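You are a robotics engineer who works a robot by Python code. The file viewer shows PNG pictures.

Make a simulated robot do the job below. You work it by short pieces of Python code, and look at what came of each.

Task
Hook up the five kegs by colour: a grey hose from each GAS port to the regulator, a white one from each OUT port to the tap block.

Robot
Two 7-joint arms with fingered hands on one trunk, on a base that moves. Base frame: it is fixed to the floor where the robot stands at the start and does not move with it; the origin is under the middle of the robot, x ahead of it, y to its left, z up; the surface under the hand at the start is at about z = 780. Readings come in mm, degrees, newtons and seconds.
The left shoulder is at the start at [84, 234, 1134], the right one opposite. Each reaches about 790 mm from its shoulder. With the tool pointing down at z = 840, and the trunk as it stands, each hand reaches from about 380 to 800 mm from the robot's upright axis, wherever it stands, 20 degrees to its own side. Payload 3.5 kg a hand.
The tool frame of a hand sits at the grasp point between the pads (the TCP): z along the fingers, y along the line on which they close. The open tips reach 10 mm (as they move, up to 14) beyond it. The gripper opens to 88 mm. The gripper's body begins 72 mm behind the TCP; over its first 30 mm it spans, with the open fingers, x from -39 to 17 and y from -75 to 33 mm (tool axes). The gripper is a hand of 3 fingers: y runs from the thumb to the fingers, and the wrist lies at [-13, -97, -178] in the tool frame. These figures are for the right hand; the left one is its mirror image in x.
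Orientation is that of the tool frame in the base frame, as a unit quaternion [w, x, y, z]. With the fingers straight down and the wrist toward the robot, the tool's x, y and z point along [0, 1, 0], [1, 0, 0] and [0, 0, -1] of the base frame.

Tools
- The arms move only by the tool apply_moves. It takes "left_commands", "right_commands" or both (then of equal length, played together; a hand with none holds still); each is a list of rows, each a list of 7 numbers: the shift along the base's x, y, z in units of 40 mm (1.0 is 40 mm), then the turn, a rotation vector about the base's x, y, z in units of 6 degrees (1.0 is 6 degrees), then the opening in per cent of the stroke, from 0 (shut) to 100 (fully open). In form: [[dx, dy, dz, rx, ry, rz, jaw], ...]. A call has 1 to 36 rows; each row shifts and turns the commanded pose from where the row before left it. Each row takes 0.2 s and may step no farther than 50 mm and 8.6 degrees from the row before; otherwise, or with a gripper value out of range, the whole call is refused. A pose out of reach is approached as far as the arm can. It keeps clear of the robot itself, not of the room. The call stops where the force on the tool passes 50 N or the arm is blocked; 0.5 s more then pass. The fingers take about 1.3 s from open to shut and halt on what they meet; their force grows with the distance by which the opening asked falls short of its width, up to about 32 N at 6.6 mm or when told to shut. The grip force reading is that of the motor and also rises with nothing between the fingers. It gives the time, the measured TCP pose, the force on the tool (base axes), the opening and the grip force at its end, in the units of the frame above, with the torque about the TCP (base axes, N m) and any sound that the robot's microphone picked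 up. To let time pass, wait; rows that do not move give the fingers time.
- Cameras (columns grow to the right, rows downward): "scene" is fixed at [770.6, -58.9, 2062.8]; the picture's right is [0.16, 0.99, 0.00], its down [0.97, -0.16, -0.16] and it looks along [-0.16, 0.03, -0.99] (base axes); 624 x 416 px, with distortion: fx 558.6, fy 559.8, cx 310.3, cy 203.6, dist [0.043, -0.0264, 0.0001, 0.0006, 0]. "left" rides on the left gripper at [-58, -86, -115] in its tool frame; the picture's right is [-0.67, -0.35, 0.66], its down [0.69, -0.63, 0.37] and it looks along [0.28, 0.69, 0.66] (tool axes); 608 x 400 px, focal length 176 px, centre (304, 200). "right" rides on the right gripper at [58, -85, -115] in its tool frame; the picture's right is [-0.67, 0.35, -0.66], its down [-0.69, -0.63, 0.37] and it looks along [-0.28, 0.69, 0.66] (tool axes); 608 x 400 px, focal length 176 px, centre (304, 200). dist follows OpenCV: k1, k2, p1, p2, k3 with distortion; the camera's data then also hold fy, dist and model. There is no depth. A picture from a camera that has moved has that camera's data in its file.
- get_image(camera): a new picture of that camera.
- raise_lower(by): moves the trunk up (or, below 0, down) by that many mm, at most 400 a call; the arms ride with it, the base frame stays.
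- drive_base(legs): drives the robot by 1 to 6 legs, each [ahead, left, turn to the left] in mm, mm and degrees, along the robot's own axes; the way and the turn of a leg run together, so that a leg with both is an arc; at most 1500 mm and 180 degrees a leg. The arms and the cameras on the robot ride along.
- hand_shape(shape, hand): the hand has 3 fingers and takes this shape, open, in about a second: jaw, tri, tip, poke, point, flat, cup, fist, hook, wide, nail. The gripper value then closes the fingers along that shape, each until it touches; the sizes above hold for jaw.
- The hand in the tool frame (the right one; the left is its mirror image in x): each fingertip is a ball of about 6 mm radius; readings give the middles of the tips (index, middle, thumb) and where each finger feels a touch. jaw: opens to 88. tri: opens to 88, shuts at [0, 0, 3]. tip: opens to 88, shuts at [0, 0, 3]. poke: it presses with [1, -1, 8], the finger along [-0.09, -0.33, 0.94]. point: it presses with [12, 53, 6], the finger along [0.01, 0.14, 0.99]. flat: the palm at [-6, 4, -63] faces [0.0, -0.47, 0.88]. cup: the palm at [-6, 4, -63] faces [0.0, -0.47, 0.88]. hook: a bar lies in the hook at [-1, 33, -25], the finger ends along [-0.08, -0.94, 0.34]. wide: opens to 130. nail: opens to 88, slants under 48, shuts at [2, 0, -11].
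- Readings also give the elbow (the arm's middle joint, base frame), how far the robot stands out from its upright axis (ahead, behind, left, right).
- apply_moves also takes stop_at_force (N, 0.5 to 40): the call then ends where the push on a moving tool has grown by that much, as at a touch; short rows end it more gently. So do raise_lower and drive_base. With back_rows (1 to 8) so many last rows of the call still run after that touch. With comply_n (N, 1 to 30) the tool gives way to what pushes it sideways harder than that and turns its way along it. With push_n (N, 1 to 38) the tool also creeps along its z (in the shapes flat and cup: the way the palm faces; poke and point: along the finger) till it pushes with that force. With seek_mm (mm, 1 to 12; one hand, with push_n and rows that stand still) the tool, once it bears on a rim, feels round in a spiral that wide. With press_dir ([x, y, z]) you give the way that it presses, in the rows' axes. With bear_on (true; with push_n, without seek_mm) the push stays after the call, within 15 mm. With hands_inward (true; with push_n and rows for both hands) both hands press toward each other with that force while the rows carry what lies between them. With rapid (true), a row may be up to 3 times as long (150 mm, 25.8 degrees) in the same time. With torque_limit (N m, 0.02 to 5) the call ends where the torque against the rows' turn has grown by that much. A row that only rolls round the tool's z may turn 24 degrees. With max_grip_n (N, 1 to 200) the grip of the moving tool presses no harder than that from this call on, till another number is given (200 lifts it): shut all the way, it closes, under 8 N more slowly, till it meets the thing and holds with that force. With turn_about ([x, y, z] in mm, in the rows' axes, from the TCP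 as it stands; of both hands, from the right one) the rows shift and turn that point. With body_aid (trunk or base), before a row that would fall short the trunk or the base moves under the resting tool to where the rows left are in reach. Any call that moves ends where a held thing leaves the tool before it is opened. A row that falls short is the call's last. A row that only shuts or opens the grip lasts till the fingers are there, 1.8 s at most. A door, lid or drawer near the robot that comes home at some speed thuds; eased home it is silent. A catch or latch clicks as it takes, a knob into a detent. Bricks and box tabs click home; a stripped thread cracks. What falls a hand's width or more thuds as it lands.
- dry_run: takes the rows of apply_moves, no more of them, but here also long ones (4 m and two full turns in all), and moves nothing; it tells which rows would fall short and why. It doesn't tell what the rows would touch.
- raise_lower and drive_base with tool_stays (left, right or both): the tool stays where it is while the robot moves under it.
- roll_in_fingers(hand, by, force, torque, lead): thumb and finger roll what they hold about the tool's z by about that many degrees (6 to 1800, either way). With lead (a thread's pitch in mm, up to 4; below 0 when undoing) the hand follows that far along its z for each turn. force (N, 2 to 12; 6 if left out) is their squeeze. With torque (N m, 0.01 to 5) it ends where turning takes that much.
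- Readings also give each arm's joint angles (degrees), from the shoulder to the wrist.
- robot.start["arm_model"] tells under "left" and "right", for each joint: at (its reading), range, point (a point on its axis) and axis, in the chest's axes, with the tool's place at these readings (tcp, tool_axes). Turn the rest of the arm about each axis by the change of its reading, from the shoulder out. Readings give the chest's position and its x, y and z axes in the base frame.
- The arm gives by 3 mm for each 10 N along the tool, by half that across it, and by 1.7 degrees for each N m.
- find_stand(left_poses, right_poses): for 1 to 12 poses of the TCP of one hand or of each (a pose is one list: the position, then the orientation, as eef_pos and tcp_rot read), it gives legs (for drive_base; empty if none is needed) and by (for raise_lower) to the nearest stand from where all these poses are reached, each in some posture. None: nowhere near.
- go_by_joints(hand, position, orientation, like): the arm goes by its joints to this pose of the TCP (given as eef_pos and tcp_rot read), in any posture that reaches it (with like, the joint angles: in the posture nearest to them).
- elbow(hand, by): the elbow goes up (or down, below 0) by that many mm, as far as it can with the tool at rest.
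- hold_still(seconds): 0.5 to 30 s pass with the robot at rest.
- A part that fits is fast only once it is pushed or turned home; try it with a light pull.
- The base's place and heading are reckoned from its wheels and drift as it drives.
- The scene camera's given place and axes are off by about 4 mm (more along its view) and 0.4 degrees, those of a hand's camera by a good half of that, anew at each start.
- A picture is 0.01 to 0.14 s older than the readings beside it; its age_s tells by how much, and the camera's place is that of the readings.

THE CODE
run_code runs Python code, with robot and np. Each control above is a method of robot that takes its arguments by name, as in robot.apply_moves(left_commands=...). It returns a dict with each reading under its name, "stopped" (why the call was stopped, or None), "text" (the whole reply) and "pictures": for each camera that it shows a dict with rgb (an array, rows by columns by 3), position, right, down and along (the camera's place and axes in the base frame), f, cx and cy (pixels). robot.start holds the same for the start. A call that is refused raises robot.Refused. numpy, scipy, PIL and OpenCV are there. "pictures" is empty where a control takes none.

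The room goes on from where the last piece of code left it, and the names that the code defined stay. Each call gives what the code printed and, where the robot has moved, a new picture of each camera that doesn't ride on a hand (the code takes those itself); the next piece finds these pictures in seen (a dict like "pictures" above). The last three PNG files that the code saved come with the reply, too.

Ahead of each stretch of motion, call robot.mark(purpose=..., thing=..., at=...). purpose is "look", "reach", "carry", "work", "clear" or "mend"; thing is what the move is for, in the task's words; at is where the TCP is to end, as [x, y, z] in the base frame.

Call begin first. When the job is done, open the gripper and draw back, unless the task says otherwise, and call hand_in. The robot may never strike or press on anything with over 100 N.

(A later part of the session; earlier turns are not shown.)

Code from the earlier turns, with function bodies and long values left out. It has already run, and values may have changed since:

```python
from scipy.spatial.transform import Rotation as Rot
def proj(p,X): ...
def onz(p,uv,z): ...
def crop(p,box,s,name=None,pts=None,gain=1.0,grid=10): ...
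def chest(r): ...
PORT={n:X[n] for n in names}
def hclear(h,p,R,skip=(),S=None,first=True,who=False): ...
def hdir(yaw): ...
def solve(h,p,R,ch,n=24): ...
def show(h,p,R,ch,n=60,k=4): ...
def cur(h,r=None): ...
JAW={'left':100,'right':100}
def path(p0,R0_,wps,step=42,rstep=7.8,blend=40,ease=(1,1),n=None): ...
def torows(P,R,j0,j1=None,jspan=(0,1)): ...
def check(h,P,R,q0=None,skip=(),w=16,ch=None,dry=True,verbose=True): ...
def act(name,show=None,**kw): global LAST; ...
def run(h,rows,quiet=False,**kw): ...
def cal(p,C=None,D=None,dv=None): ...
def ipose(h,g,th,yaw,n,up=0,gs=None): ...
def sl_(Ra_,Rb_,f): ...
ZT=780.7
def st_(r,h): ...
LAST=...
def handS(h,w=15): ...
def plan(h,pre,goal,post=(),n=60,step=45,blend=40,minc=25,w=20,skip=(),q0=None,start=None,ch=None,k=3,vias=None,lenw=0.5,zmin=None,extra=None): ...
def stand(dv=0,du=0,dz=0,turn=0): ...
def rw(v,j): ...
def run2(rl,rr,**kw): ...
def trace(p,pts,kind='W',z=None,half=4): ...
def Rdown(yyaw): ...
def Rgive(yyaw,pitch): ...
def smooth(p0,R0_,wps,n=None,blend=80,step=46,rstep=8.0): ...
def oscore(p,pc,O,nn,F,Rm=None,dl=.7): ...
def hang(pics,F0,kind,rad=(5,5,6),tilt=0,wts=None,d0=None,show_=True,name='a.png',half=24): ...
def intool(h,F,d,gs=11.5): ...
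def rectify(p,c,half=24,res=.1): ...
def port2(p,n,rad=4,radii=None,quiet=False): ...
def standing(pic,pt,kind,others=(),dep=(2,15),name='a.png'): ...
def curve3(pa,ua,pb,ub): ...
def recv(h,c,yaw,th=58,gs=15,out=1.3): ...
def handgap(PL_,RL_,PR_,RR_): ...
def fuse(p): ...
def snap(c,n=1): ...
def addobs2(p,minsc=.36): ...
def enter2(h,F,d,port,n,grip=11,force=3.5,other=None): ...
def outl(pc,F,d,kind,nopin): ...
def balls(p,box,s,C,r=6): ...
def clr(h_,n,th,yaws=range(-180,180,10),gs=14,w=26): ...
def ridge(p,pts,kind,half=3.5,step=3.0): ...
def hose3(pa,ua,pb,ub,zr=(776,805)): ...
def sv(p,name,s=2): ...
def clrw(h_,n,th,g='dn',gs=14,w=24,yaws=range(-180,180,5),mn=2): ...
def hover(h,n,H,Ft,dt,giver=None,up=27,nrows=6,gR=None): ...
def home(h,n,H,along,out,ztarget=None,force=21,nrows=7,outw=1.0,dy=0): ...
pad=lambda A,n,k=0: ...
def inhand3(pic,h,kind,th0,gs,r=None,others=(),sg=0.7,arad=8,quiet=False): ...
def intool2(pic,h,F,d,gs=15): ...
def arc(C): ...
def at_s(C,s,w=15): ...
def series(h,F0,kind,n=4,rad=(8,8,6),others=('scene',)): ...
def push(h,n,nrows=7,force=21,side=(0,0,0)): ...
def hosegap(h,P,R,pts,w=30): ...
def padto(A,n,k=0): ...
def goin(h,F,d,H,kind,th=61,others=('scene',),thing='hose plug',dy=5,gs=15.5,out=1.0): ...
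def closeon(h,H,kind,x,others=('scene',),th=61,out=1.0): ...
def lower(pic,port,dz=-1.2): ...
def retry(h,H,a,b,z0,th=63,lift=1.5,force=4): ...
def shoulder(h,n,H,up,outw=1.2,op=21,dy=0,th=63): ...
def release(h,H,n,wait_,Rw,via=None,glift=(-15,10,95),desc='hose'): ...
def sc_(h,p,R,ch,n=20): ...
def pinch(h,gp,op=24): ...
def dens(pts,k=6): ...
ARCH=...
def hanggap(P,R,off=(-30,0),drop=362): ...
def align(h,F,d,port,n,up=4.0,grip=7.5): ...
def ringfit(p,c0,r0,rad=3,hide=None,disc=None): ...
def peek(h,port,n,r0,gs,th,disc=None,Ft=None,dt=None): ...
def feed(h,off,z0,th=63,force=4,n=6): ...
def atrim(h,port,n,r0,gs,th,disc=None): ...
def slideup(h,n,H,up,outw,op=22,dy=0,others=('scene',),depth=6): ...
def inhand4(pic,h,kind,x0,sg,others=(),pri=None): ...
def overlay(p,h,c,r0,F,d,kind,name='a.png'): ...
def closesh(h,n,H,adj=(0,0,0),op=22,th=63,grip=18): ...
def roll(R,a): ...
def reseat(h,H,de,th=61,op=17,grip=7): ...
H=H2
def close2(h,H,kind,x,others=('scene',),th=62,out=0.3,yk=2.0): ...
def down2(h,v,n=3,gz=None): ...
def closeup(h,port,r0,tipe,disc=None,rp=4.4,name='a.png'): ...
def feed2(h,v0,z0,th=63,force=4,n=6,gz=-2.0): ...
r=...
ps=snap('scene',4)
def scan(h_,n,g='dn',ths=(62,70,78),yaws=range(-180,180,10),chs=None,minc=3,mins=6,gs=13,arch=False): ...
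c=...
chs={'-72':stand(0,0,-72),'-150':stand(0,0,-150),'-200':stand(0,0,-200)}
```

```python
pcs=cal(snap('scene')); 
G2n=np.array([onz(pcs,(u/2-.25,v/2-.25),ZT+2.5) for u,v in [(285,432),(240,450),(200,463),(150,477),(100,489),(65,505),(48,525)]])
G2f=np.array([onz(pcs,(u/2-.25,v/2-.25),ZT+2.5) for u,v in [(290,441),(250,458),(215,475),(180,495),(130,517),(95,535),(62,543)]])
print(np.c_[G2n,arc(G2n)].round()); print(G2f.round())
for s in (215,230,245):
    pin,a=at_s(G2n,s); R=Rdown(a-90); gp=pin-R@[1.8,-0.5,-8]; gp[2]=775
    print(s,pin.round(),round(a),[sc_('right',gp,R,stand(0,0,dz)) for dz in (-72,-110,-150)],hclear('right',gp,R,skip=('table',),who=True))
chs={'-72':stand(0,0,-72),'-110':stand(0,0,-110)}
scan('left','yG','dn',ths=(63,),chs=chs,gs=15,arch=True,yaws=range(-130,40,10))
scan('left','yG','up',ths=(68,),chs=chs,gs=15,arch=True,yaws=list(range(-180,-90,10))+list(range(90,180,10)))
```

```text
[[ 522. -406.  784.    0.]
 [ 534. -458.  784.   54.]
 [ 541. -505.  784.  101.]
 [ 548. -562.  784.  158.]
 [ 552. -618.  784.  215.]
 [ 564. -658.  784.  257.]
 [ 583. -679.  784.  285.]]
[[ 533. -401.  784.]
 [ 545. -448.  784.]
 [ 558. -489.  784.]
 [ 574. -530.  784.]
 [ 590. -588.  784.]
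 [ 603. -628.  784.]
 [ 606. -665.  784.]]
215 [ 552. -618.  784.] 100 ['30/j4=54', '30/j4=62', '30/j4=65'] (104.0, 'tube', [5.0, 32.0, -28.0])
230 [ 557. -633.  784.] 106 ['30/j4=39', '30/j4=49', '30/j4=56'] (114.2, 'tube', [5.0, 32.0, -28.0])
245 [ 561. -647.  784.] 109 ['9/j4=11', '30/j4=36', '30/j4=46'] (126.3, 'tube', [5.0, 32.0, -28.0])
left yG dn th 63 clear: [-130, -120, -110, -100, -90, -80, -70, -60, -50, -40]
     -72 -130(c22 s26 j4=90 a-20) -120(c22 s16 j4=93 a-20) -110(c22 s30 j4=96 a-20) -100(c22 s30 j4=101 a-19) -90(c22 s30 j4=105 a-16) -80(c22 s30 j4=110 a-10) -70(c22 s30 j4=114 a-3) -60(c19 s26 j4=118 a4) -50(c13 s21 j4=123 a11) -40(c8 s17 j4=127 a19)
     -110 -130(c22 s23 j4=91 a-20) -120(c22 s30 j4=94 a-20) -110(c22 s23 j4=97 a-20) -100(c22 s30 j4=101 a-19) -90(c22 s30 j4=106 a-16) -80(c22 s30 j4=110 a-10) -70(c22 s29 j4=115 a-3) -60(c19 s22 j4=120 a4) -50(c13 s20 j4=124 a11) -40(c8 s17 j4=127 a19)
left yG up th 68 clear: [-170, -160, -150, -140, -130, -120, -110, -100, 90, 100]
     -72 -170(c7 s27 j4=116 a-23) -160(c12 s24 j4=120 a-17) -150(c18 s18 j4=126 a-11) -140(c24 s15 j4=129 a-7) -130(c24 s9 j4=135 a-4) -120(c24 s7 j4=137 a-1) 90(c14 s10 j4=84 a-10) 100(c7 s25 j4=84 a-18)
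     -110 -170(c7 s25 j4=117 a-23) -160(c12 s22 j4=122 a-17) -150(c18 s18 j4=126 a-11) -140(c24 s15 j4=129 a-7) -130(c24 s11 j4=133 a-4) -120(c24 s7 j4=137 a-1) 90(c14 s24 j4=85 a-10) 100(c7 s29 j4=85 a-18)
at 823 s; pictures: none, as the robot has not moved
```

```python
ch2=stand(0,0,-115); print(LAST['left_joint angles'],LAST['chest position'],ch2[0])
for nm,pp in (('yG',ipose('left','dn',63,-55,'yG',gs=15)),('Ry',ipose('left','up',66,-155,'Ry',gs=15)),('Ry+60',ipose('left','up',66,-155,'Ry',up=60,gs=15)),('gG',ipose('left','dn',63,-50,'gG',gs=15)),('Rg',ipose('left','dn',63,-80,'Rg',gs=15))):
    print(nm); show('left',*pp,ch2,n=80,k=5)
def rollR(R,a): return R@Rot.from_euler('y',a,degrees=True).as_matrix()
print('x-up test',rollR(Rgive(90,30),20)[:,0].round(2))
for nm,g in (('ph1',np.array([432,20,1340.])),('ph2',np.array([600,45,1160.])),('ph2 end',np.array([600,45,1100.]))):
    for psi in (60,90,110,-90,-60):
        print(nm,psi,[(pit,sc_('right',g,Rgive(psi,pit),ch2)) for pit in (20,45,70)])
```

```text
[137.1, 18.9, -100.3, 72.2, 73.3, -52.7, 99.3] [55.5, -2.7, 1045.5] [  71.5    0.  1005.9]
yG
   [ 88.  44. -25. 120. -98. 106.  91.] score 24 elbow [408. 350. 966.]
   [138.  72. -91. 122. -42.  60.  71.] score 22 elbow [ 325.  404. 1172.]
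   [ 153.   70. -110.  122.  -28.   56.   59.] score 17 elbow [ 301.  389. 1213.]
   [  87.   42.  -23.  120.  150. -109.  -19.] score 14 elbow [410. 342. 958.]
   [  82.   18.   -5.  120. -142.  153.   70.] score -18 elbow [410. 239. 889.]
Ry
   [ 116.   38. -106.   47.  -38.   76.  114.] score 26 elbow [ 428.  275. 1057.]
   [112.  39. -95.  47. -51.  78. 118.] score 24 elbow [ 429.  283. 1041.]
   [100.  37. -63.  47. 147. -89.  -5.] score 17 elbow [429. 288. 993.]
   [ 124.   33. -133.   46. -147.  -75.  -36.] score 14 elbow [ 426.  247. 1086.]
   [  93.   31.  -40.   46.  130. -100.    3.] score 10 elbow [427. 275. 959.]
Ry+60
   [ 119.   40. -101.   45.  -46.   83.  117.] score 30 elbow [ 424.  276. 1079.]
   [ 123.   39. -113.   45.  -34.   81.  113.] score 30 elbow [ 422.  267. 1093.]
   [ 102.   35.  -49.   45.  141. -101.    5.] score 17 elbow [ 431.  278. 1006.]
   [ 130.   34. -133.   45. -146.  -81.  -29.] score 14 elbow [ 418.  245. 1114.]
   [  98.   30.  -33.   45.  130. -110.   11.] score 9 elbow [432. 265. 985.]
gG
   [132.  35. -82.  86. -56.  61.  85.] score 30 elbow [ 406.  231. 1144.]
   [138.  35. -91.  86. -43.  56.  79.] score 30 elbow [ 392.  227. 1172.]
   [118.  30. -61.  86. 140. -76. -46.] score 15 elbow [ 428.  226. 1078.]
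   [ 158.   29. -121.   86.    2.   53.   49.] score 12 elbow [ 333.  184. 1242.]
   [ 158.   29. -121.   86. -150.  -53. -103.] score 12 elbow [ 333.  184. 1242.]
Rg
  none
x-up test [-0.9 -0.2  0.3]
ph1 60 [(20, '27/j4=66'), (45, '30/j4=94'), (70, '30/j4=114')]
ph1 90 [(20, '28/j4=48'), (45, '29/j4=78'), (70, '30/j4=96')]
ph1 110 [(20, None), (45, '30/j4=59'), (70, '30/j4=80')]
ph1 -90 [(20, None), (45, None), (70, None)]
ph1 -60 [(20, None), (45, '-5/j4=21'), (70, '-2/j4=57')]
ph2 60 [(20, '30/j4=72'), (45, '30/j4=94'), (70, '18/j4=103')]
ph2 90 [(20, '30/j4=42'), (45, '30/j4=64'), (70, '30/j4=75')]
ph2 110 [(20, None), (45, '9/j4=11'), (70, '27/j4=42')]
ph2 -90 [(20, None), (45, None), (70, None)]
ph2 -60 [(20, None), (45, None), (70, '-3/j4=31')]
ph2 end 60 [(20, '30/j4=83'), (45, '30/j4=100'), (70, '10/j4=106')]
ph2 end 90 [(20, '30/j4=57'), (45, '30/j4=72'), (70, '28/j4=79')]
ph2 end 110 [(20, None), (45, '28/j4=38'), (70, '13/j4=48')]
ph2 end -90 [(20, None), (45, None), (70, None)]
ph2 end -60 [(20, None), (45, '-3/j4=27'), (70, '-6/j4=39')]
at 823 s; pictures: none, as the robot has not moved
```

```python
pin,a=at_s(G2n,240); RP=Rdown(a-90-3); print(pin,a)
r=release('right',H,'Tg',np.array([535,-470,985.]),sl_(cur('right')[1],RP,.75),via=(545,-340,930),glift=(-25,30,165),desc='white hose of the green keg')
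r=act('raise_lower',by=-42); print(r['chest position'],r['left_eef_pos'],r['right_eef_pos'])
ps=snap('scene',4); crop(ps,(150,80,400,320),4,'a.png',gain=1.2,grid=20); sv(snap('right'),'b.png'); sv(snap('left'),'c.png')
```

```text
[ 559.3 -642.1  783.6] 106.15970321798713
t 824.3 None pos [594.8, -267.2, 858.6] F [0.3, 0.2, 0.9] w 26.5 gf 0.0 touch None 
rows 18 hand clear (31.0, 'plugTr', [-10.0, 35.0, -17.0]) at 0 | sim err 0 margin 38 arm clear 151@0 minJ6 67 end [ 123.  109. -107.   86.  -60.   67.  104.] elbow [ 163. -520. 1142.]
  dry: every row is in reach
Traceback (most recent call last):
  File "code394", line 2, in <module>
    r=release('right',H,'Tg',np.array([535,-470,985.]),sl_(cur('right')[1],RP,.75),via=(545,-340,930),glift=(-25,30,165),desc='white hose of the green keg')
  File "code270", line 9, in release
    r=run2(*((rg,rv) if h=='right' else (rv,rg))); st_(r,'left'); st_(r,'right'); return r
  File "code113", line 8, in run2
    r=act('apply_moves',left_commands=rl[i:i+36],right_commands=rr[i:i+36],**kw); JAW['left']=rl[i:i+36][-1][6]; JAW['right']=rr[i:i+36][-1][6]
  File "code14", line 66, in act
    r=getattr(robot,name)(**kw); LAST=r
Refused: row 10 steps farther than a row can; nothing moved
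at 824 s; pictures: scene
```

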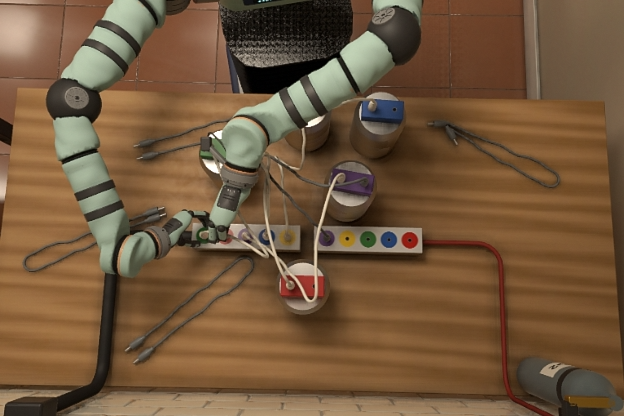

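```python
def letgo(h): 
    r=run(h,[rw([0,0,max(2,LAST[h+'_force'][2]*.3)],30),rw([0,0,0],30),rw([0,0,0],30)],quiet=True); st_(r,h)
def away(h,H,n,wps,gwps,jend=34,k=6):
    g='left' if h=='right' else 'right'; p0,R0_=cur(h); P,R=path(p0,R0_,[(p0-20*hdir(H)+[0,0,32],R0_)]+wps,step=34,blend=25); check(h,P,R,w=26,skip=(n,))
    rv=torows(P,R,30,jend); pg0,Rg0=cur(g); Pg,Rg_=path(pg0,Rg0,gwps,step=38); check(g,Pg,Rg_,w=60)
    rg=[[0]*7]*1+[rw([0,0,0],100)]*k+torows(Pg,Rg_,100)
    return (rg,rv) if h=='right' else (rv,rg)
R0r=cur('right')[1]; pL,RL=cur('left')
rl,rr=away('right',H,'Tg',[(np.array([545,-340,930.]),sl_(R0r,RP,.2)),(np.array([535,-470,985.]),sl_(R0r,RP,.75))],[(pL+[0,5,70],RL),(pL+[-40,50,175],Rgive(-40,45))])
robot.mark(purpose='clear',thing='white hose of the green keg',at=[535.,-470.,943.])
r=run2(rl,rr); st_(r,'left'); st_(r,'right')
r=act('raise_lower',by=-42); print(r['chest position'],r['left_eef_pos'],r['right_eef_pos'],r['left_joint angles'])
ps=snap('scene',4); crop(ps,(150,80,400,320),4,'a.png',gain=1.2,grid=20); sv(snap('right'),'b.png'); sv(snap('left'),'c.png')
```

```text
rows 16 hand clear (31.0, 'plugTr', [-10.0, 35.0, -17.0]) at 0 | sim err 0 margin 38 arm clear 151@0 minJ6 67 end [ 122.  109. -107.   86.  -61.   67.  104.] elbow [ 163. -520. 1142.]
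  dry: every row is in reach
rows 7 hand clear (66.0, 'pluggO', [-60.0, -89.0, -119.0]) at 0 | sim err 0 margin 27 arm clear 51@0 minJ6 40 end [143.  42. -91.  89.  62. -40.  92.] elbow [ 348.  255. 1258.]
  dry: every row is in reach
t 827.9 None pos [591.0, -150.3, 1210.4] F [0.2, 0.5, 0.4] w 84.2 gf 0.0 touch None 
t 827.9 None pos [534.2, -469.7, 985.8] F [-0.5, 0.9, -0.2] w 30.1 gf 0.0 touch None 
[75.3, -1.6, 997.7] [588.2, -149.3, 1170.2] [532.6, -468.6, 944.3] [123.8, 35.0, -52.8, 91.7, 64.0, -69.6, 75.7]
at 829 s; pictures: scene, a.png, b.png, c.png
```

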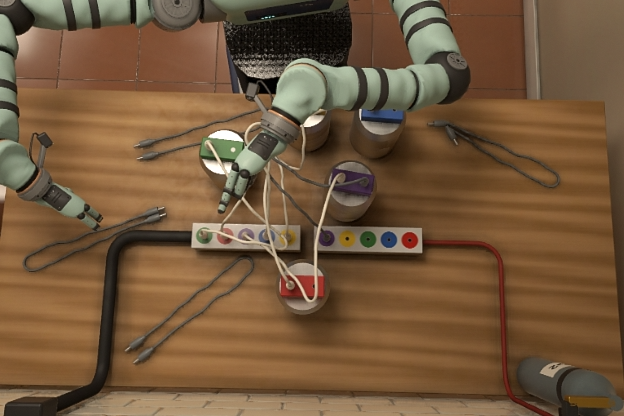

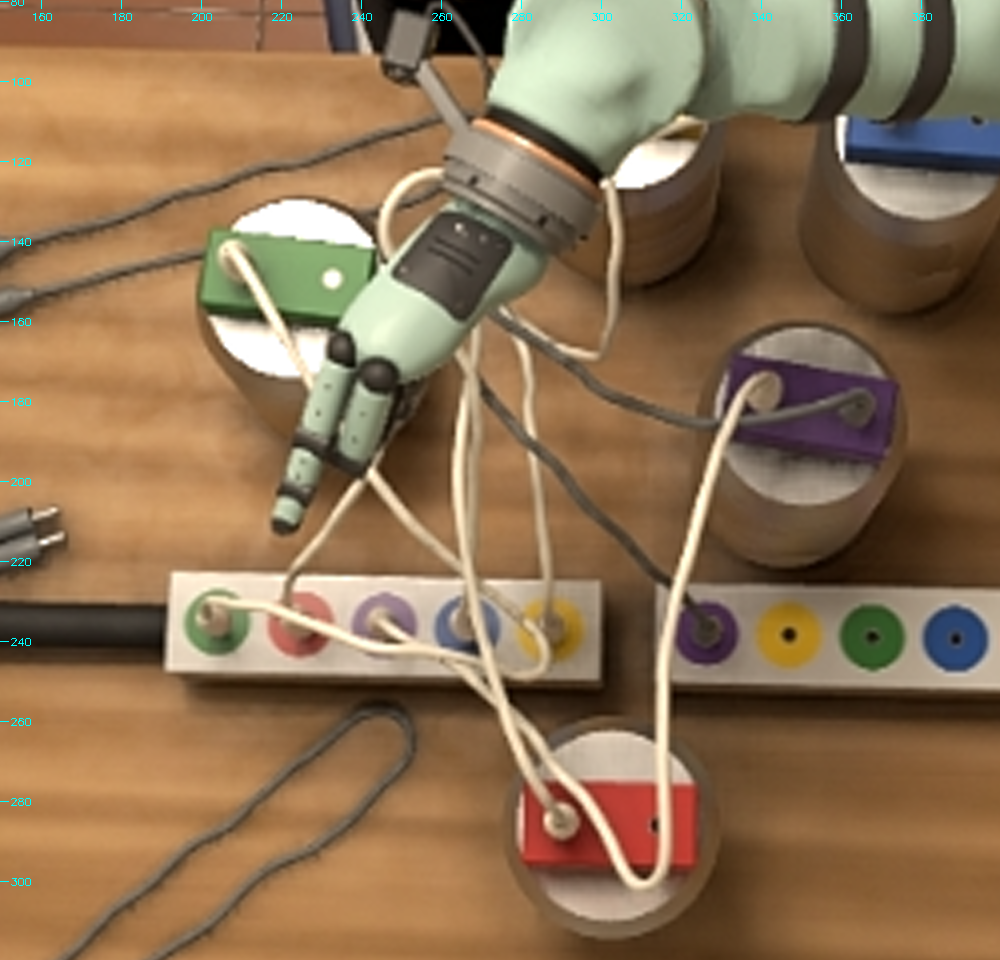

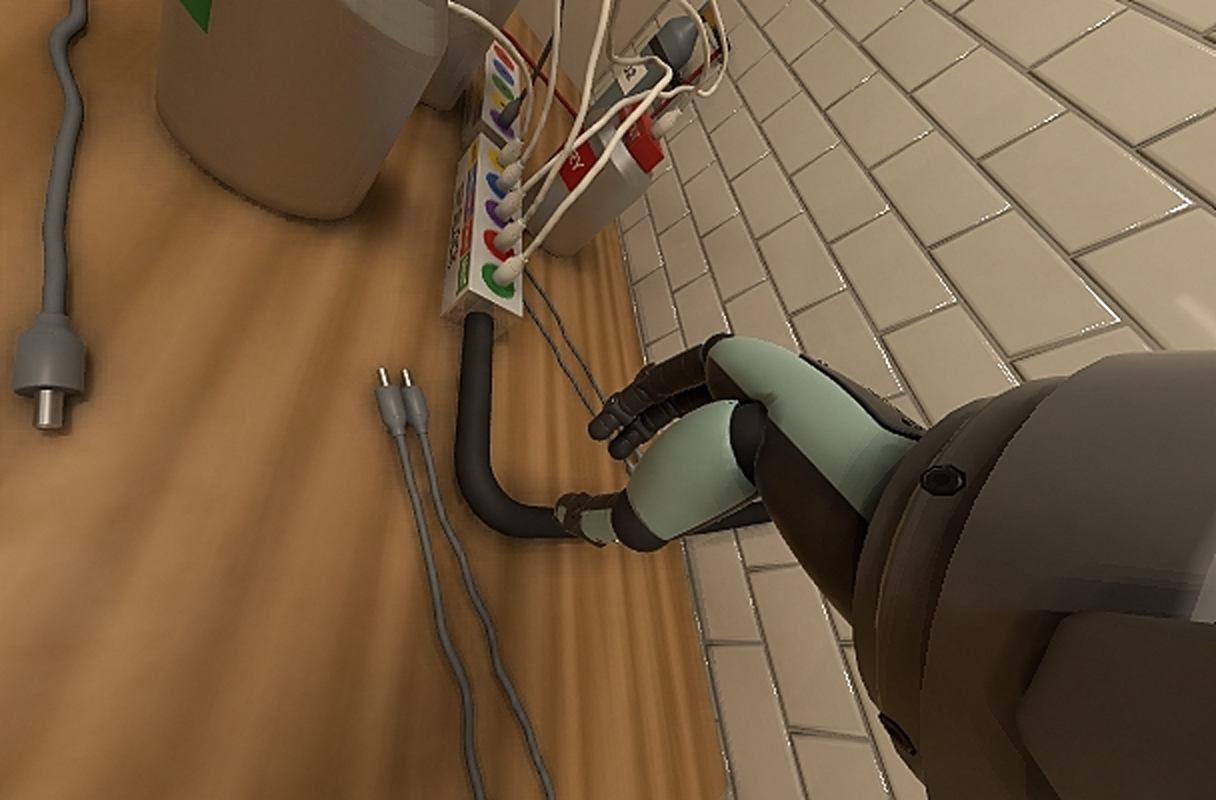

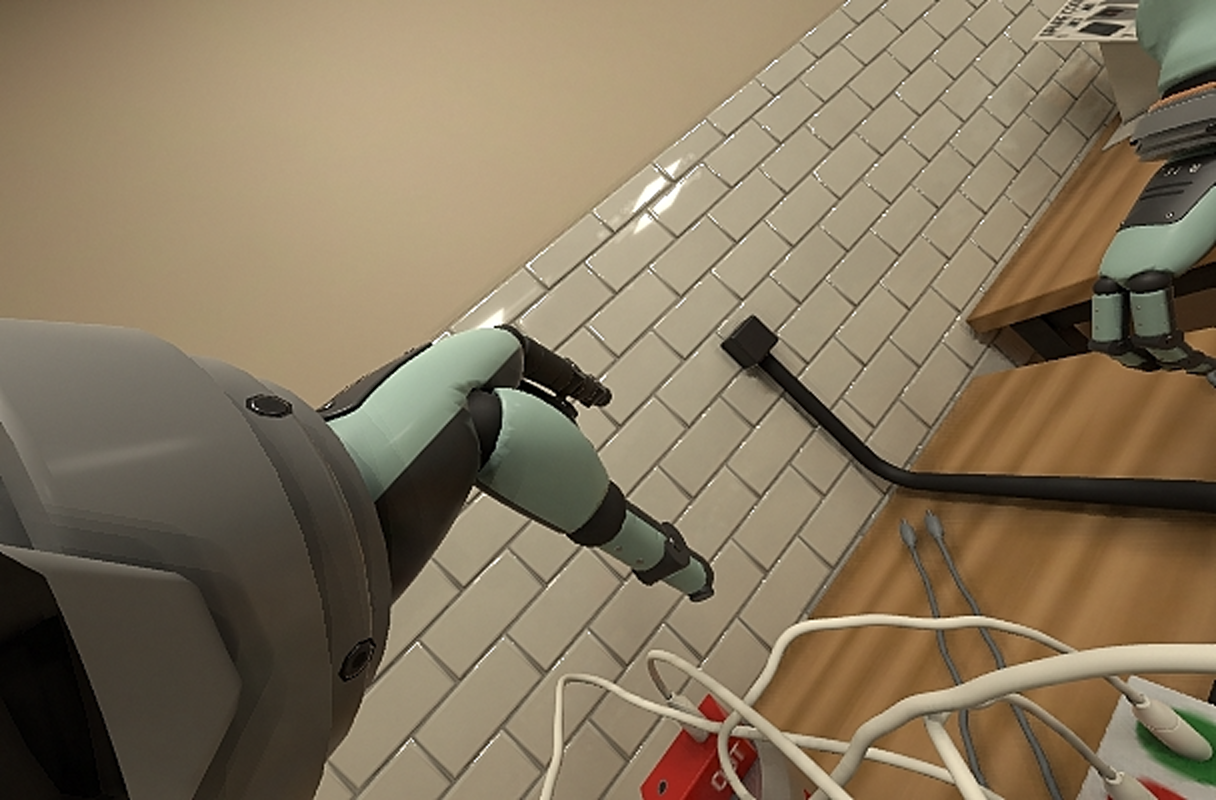

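```python
ps=snap('scene',8)
G2n,un=trace(ps,[(142,216),(132,220),(120,225),(110,228),(100,231),(88,235),(75,238),(62,241),(50,244),(41,248),(33,252),(27,257)],'G',half=3)
G2f,uf=trace(ps,[(145,220),(135,225),(125,229),(108,237),(90,247),(78,252),(65,258),(56,262),(47,267),(38,270)],'G',half=3)
crop(ps,(10,190,180,290),7,'a.png',gain=1.4,grid=10,pts=np.r_[un,uf])
print(np.c_[G2n,arc(G2n)].round()); ch=chest(LAST)
pin,a=at_s(G2n,240,w=12); RP=Rdown(a-90); gp=pin-RP@[1.8,-0.5,-8]; gp[2]=775; print(pin,a,sc_('right',gp,RP,ch),np.linalg.norm(dens(G2f)[:,:2]-pin[:2],axis=1).min())
PR_,RR_=plan('right',[],[(gp+[0,0,90],RP),(gp+[0,0,34],RP)],post=[(gp,RP)],n=20); check('right',PR_,RR_,w=30)
HL=-55; prL,RrL=recv('left',PORT['yG']+[0,0,45],HL,th=62); waitL=prL-75*hdir(HL)+[0,0,50]; print(waitL,sc_('left',waitL,RrL,ch),[int(hosegap('left',[waitL],[RrL],A,34)[0]) for A in ARCH.values()])
PL_,RL_=plan('left',[],[(waitL+[0,0,45],RrL),(waitL,RrL)],post=[(prL,RrL),(prL-[0,0,45],RrL)],n=100,extra=lambda P,R:max(15-hosegap('left',P,R,ARCH[k],40).min() for k in ('W1','W5')),k=5); check('left',PL_,RL_,w=40)
```

```text
[[ 520. -407.  784.    0.]
 [ 524. -431.  784.   24.]
 [ 531. -459.  784.   53.]
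 [ 534. -482.  784.   76.]
 [ 537. -505.  784.   99.]
 [ 540. -533.  784.  127.]
 [ 549. -561.  784.  157.]
 [ 551. -590.  784.  187.]
 [ 553. -617.  784.  214.]
 [ 558. -638.  784.  235.]
 [ 564. -656.  784.  254.]
 [ 571. -672.  784.  271.]]
[ 559.8 -642.7  783.6] 107.95357186103169 30/j4=44 39.202461498064665
  cand 0 score 20 rows 8 margin 37/43 arm 132 viol -9 dq 10 j6 65 err 0 [73, 94, -71, 46, -56, 69, 101]
  cand 1 score 20 rows 8 margin 39/43 arm 132 viol -9 dq 10 j6 66 err 0 [71, 94, -68, 46, -58, 69, 101]
  cand 5 score 20 rows 8 margin 33/43 arm 132 viol -9 dq 12 j6 63 err 0 [74, 94, -72, 46, -56, 69, 101]
rows 8 hand clear (34.4, 'table', [2.0, -26.0, -16.0]) at 8 | sim err 0 margin 33 arm clear 166@7 minJ6 68 end [ 73.  94. -71.  46. -56.  69. 101.] elbow [ 242. -518. 1023.]
  dry: every row is in reach
[ 337.8   84.1 1086.6] 25/j4=119 [61, 200, 203, 241]
  cand 32 score 6 rows 23 margin 15/22 arm 77 viol 2 dq 18 j6 6 err 0 [116, 78, -44, 120, -55, 90, 83]
  cand 11 score 6 rows 23 margin 15/21 arm 81 viol 2 dq 15 j6 1 err 0 [121, 81, -50, 120, -51, 87, 81]
  cand 74 score 6 rows 22 margin 18/21 arm 51 viol 2 dq 12 j6 1 err 0 [149, 86, -86, 121, -38, 81, 69]
  cand 2 score 6 rows 23 margin 21/21 arm 51 viol 2 dq 14 j6 1 err 0 [145, 86, -80, 121, -40, 82, 71]
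  cand 51 score 5 rows 24 margin 21/21 arm 66 viol 2 dq 13 j6 4 err 0 [146, 86, -81, 121, -39, 81, 70]
rows 23 hand clear (83.0, 'plugbO', [-2.0, -30.0, -16.0]) at 23 | sim err 0 margin 15 arm clear 72@0 minJ6 6 end [117.  78. -44. 120. -54.  89.  83.] elbow [ 319.  445. 1113.]
  dry: every row is in reach
at 829 s; pictures: scene, a.png
```

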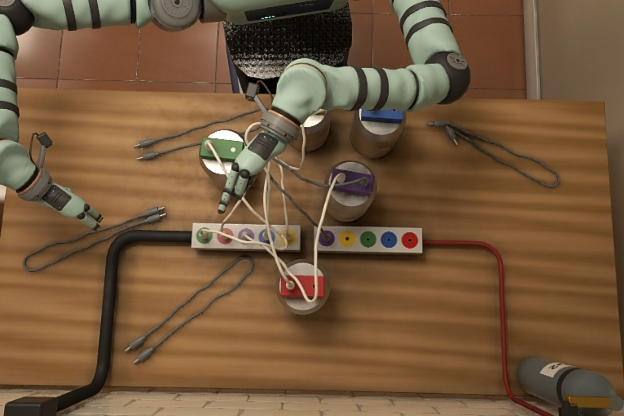

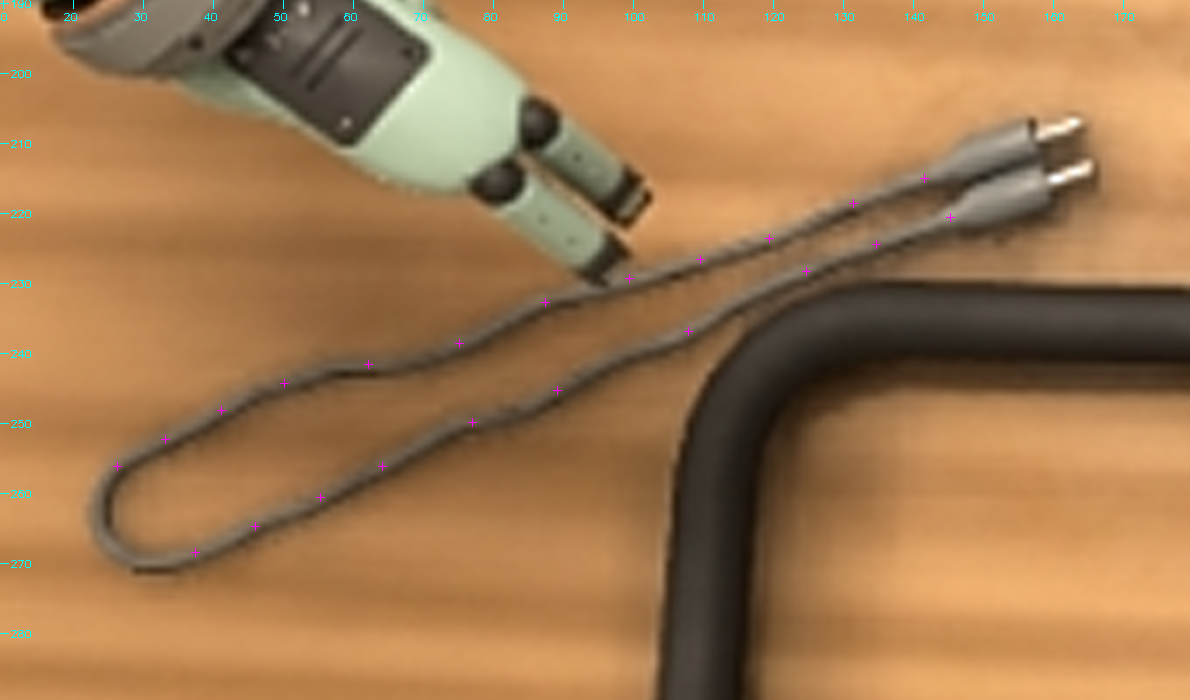

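```python
robot.mark(purpose='reach',thing='grey hose for the yellow keg',at=[float(v) for v in gp])
r=act('hand_shape',shape='nail',hand='right'); r=act('hand_shape',shape='jaw',hand='left'); JAW['left']=JAW['right']=100
rr=torows(PR_,RR_,100,23,jspan=(0,.9)); rl=torows(PL_,RL_,100,32,jspan=(0,.5))
r=run2(rl,rr); st_(r,'left'); st_(r,'right'); print(r['left_joint angles'],r['right_joint angles'],r['right_fingertips'])
pr_=snap('right',3); pc=cal(pr_); x0,y0=np.ravel(proj(pc,pin)).astype(int); print(x0,y0)
crop(pr_,(x0-70,y0-55,x0+70,y0+45),8,'a.png',gain=1.5,grid=10,pts=proj(pc,np.r_[G2n[5:],[pin],G2f[4:]])); sv(snap('left'),'b.png')
```

```text
t 836.3 None pos [338.6, 84.7, 1084.3] F [-0.2, -0.4, -0.1] w 26.6 gf 0.1 touch None 
t 836.3 None pos [562.7, -644.7, 807.1] F [-0.1, 0.1, 0.0] w 20.5 gf 0.0 touch None 
[117.1, 78.2, -43.4, 120.6, -54.2, 89.5, 84.2] [71.3, 94.5, -68.3, 46.2, -57.9, 69.8, 101.2] [[2.2, 16.6, -9.6], [-8.1, -2.8, -40.0], [2.5, -17.3, -10.7]]
279 239
at 836 s; pictures: scene, a.png, b.png
```

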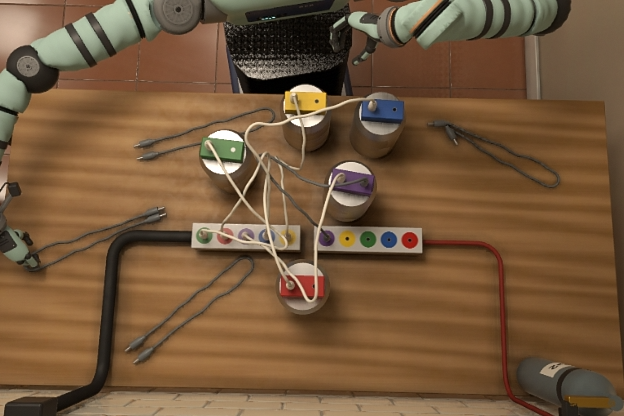

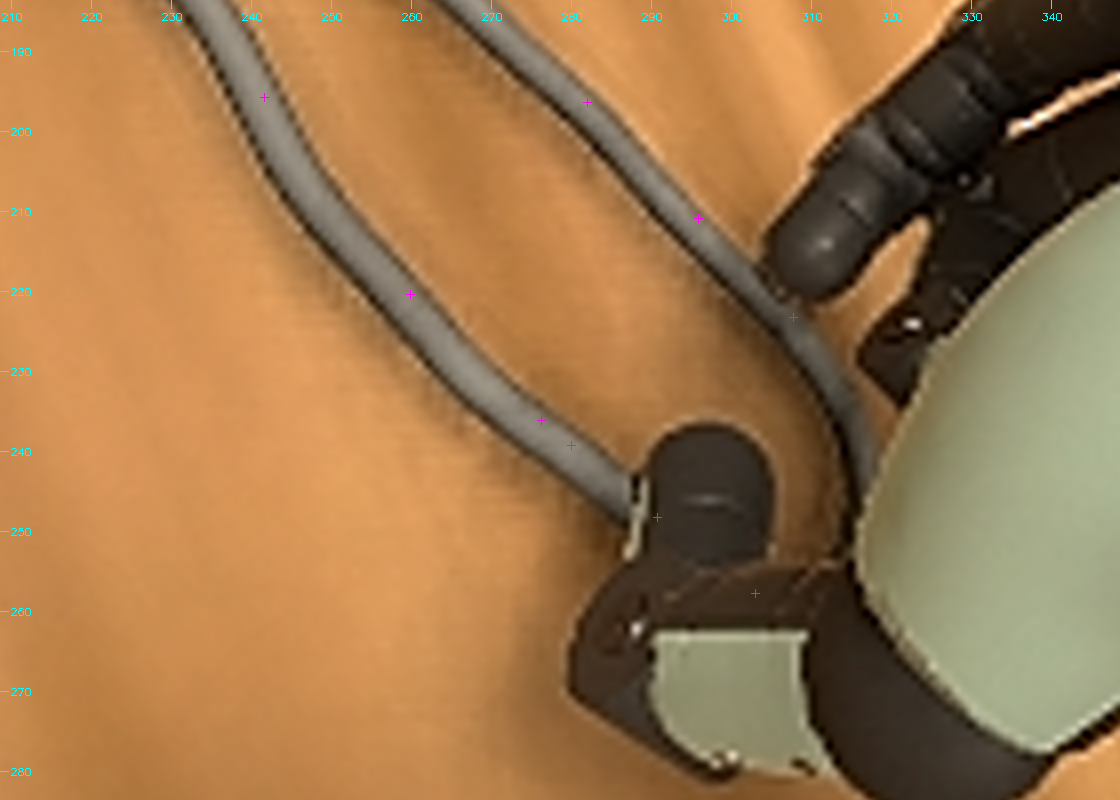

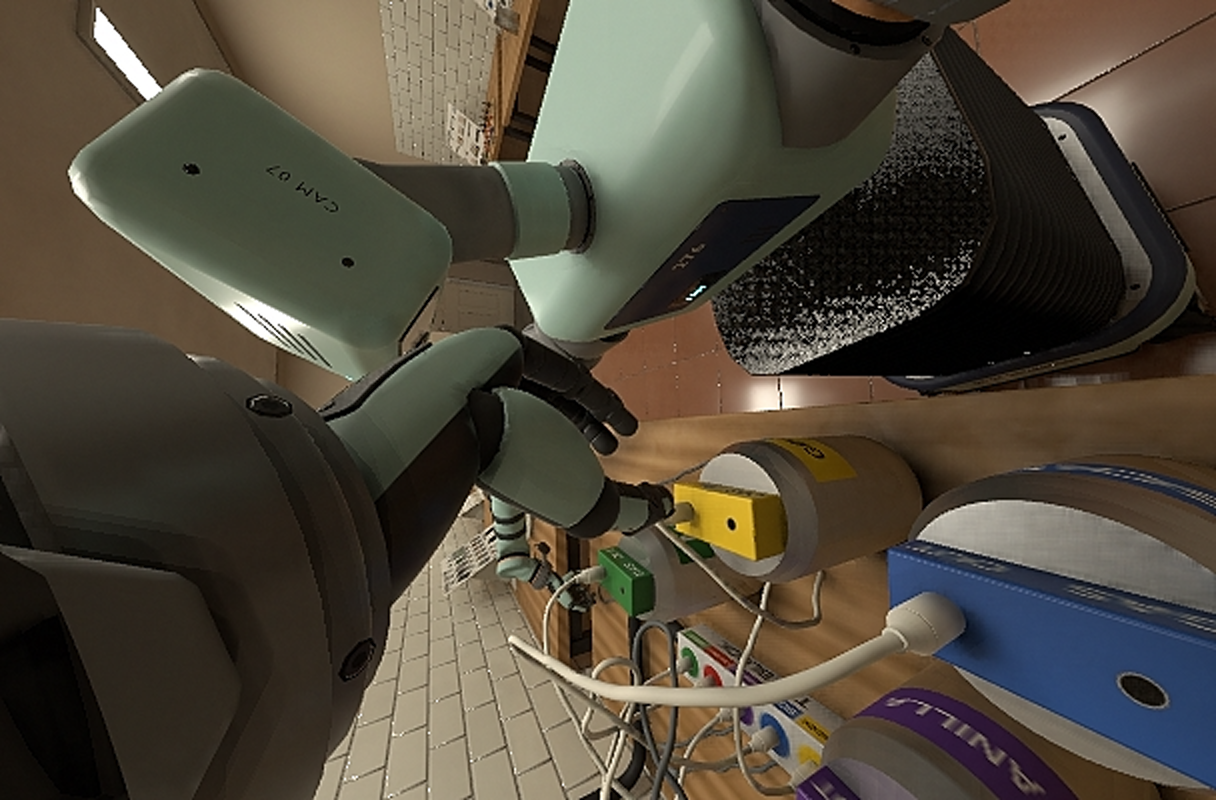

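```python
psA=snap('scene',8); plA=snap('left',3)
r=pinch('right',gp+[-0.6,0.3,0],23); T=np.array(r['right_fingertips']); print(np.linalg.norm(T[0]-T[2]))
pr_=snap('right',2); crop(pr_,(230,190,350,280),8,'a.png',gain=1.5,grid=10); crop(psA,(190,80,400,320),5,'b.png',gain=1.2,grid=10)
```

```text
t 838.7 stopped in row 5 (right hand): the force on the tool changed by as much as was asked; the commanded pose now lies on the row's line, as far along as the tool got pos [561.6, -644.2, 775.7] F [0.3, 0.7, 0.9] w 20.9 gf 0.0 touch [[4.1, 13.3, -3.5], None, None] 
t 840.6 None pos [559.4, -643.9, 775.4] F [0.9, 1.1, 0.8] w 0.1 gf 12.0 touch [[6.5, 0.9, -3.8], None, None] 
[[2.6, 4.3, -9.9], [-8.6, -2.7, -44.6], [2.1, -9.5, -11.5]]
13.901438774457844
at 841 s; pictures: scene, a.png, b.png
```

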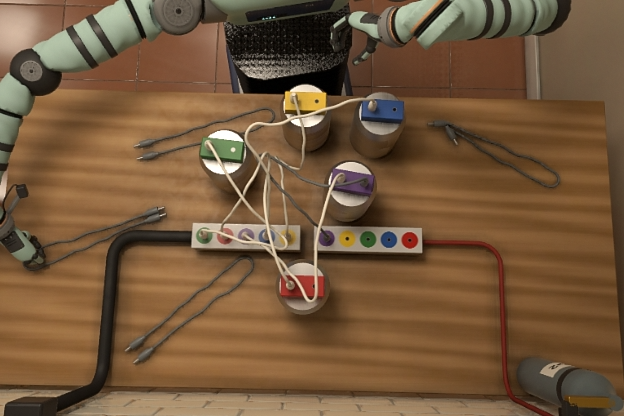

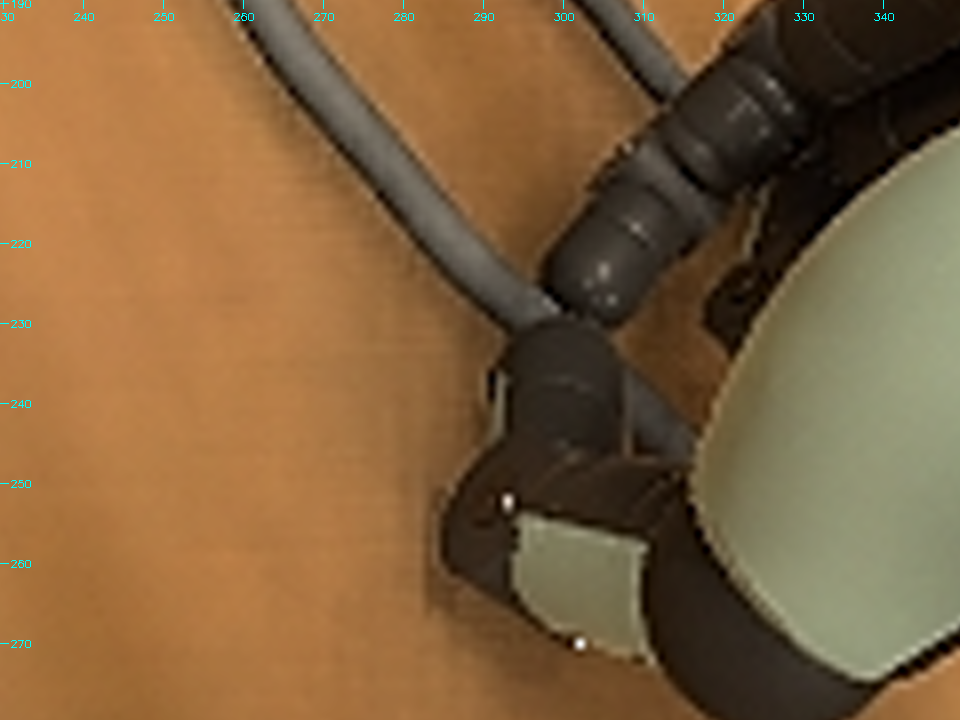

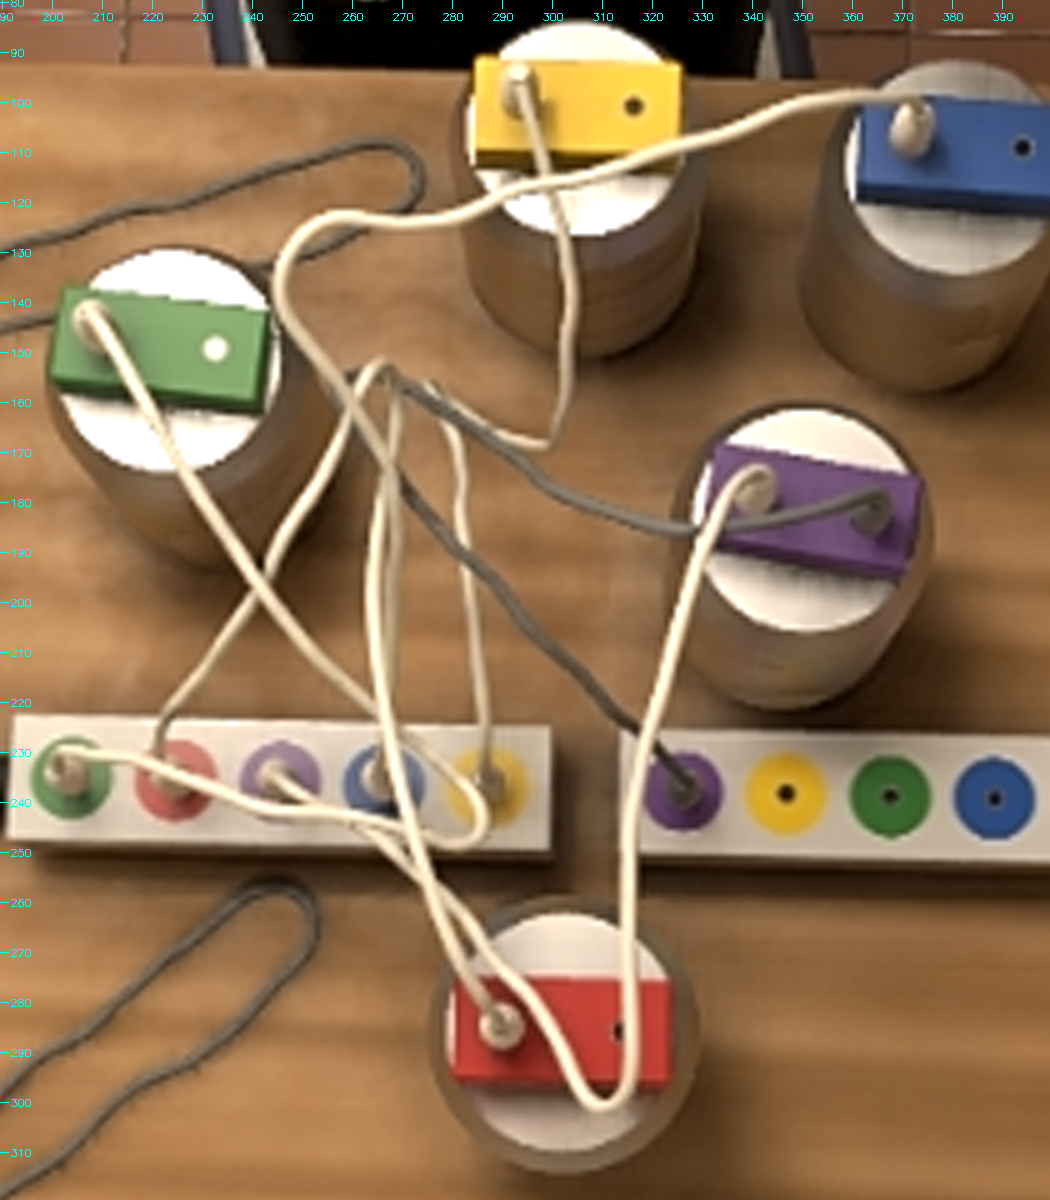

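```python
p0,R0_=cur('right')
PR_,RR_=smooth(p0,R0_,[(p0+[-2,8,45],R0_),(np.array([545,-545,985.]),Rgive(25,20)),(np.array([515,-440,1130.]),Rgive(45,42)),(np.array([490,-400,1280.]),Rgive(65,58))],blend=50,step=32,rstep=6)
Q,t=check('right',PR_,RR_,w=0,skip=('table',))
if 'every row' in t:
    robot.mark(purpose='carry',thing='grey hose to the yellow keg',at=[float(v) for v in PR_[-1]])
    r=run('right',torows(PR_,RR_,0),quiet=True); st_(r,'right'); print(r['right_fingertips'])
    r=act('hold_still',seconds=4); sv(snap('right'),'a.png'); sv(snap('left'),'b.png')
```

```text
rows 26 hand clear (121.1, 'tube', [5.0, 28.0, -17.0]) at 5 | sim err 0 margin 25 arm clear 134@0 minJ6 60 end [103. 101. -39.  60. -39.  94. 105.] elbow [ 220. -509. 1098.]
  dry: every row is in reach
t 846.0 None pos [490.7, -401.1, 1279.4] F [0.1, 0.5, -1.5] w 0.1 gf 12.3 touch None 
[[3.6, 4.4, -8.4], [-6.7, -2.4, -49.2], [2.1, -9.5, -11.5]]
at 851 s; pictures: scene, a.png, b.png
```

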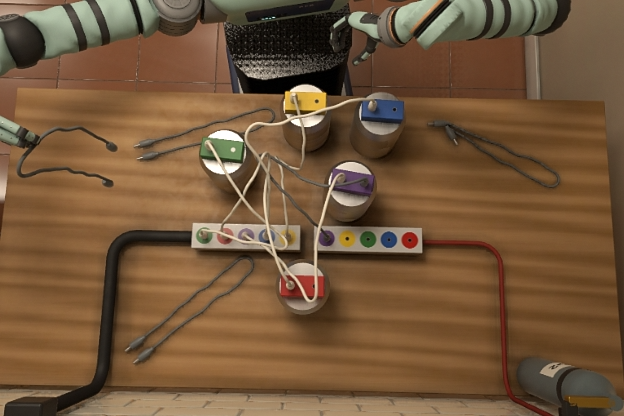

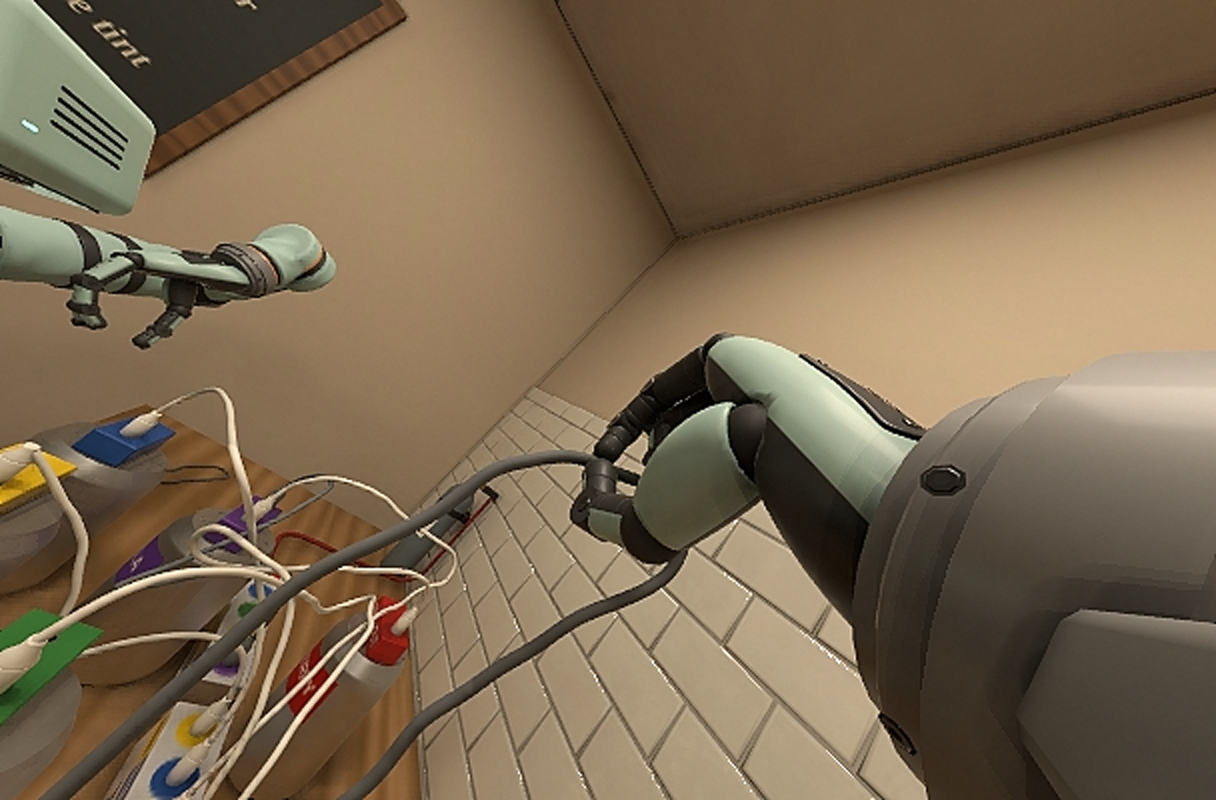

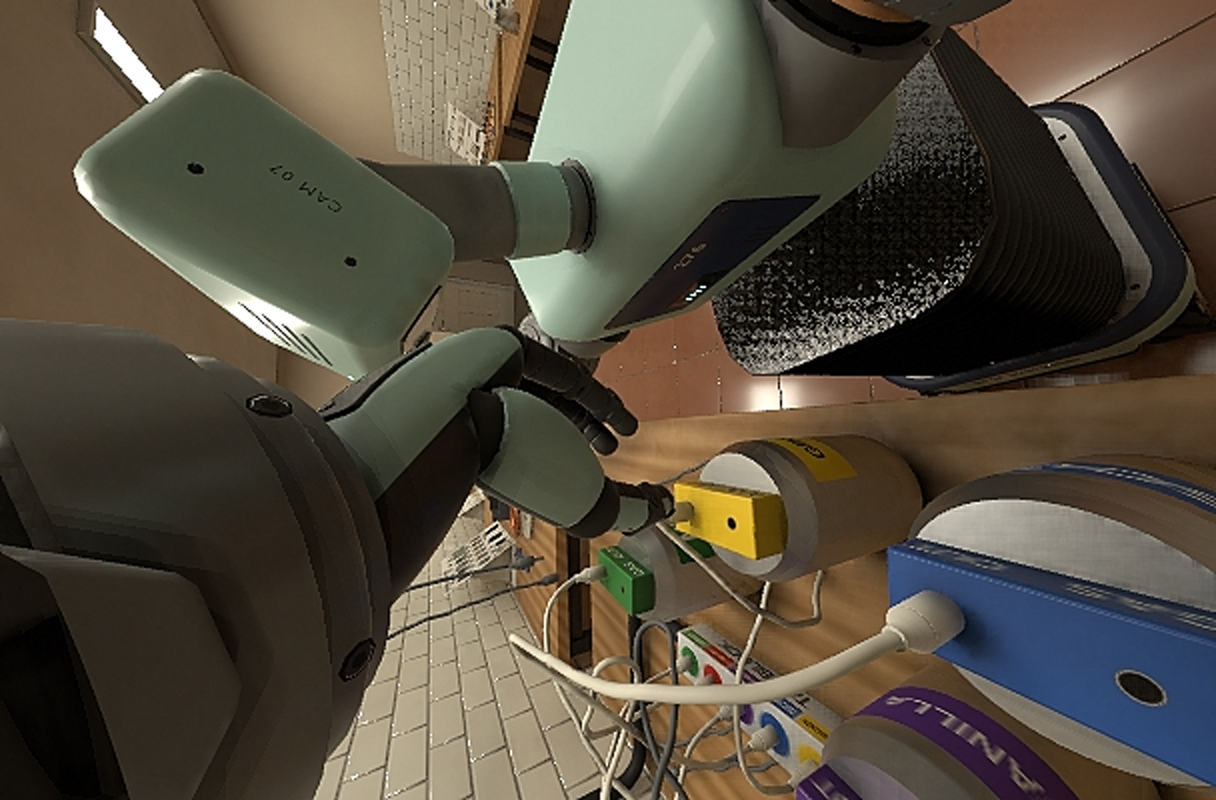

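```python
ps=snap('scene',3); pl=snap('left',2); pr_=snap('right',2); p0,R0_=cur('right')
crop(ps,(0,110,140,210),7,'a.png',gain=1.4,grid=10); crop(pl,(190,260,350,400),7,'b.png',gain=1.4,grid=10); crop(pr_,(0,170,240,400),5,'c.png',gain=1.4,grid=10)
```

```text
at 857 s; pictures: a.png, b.png, c.png
```

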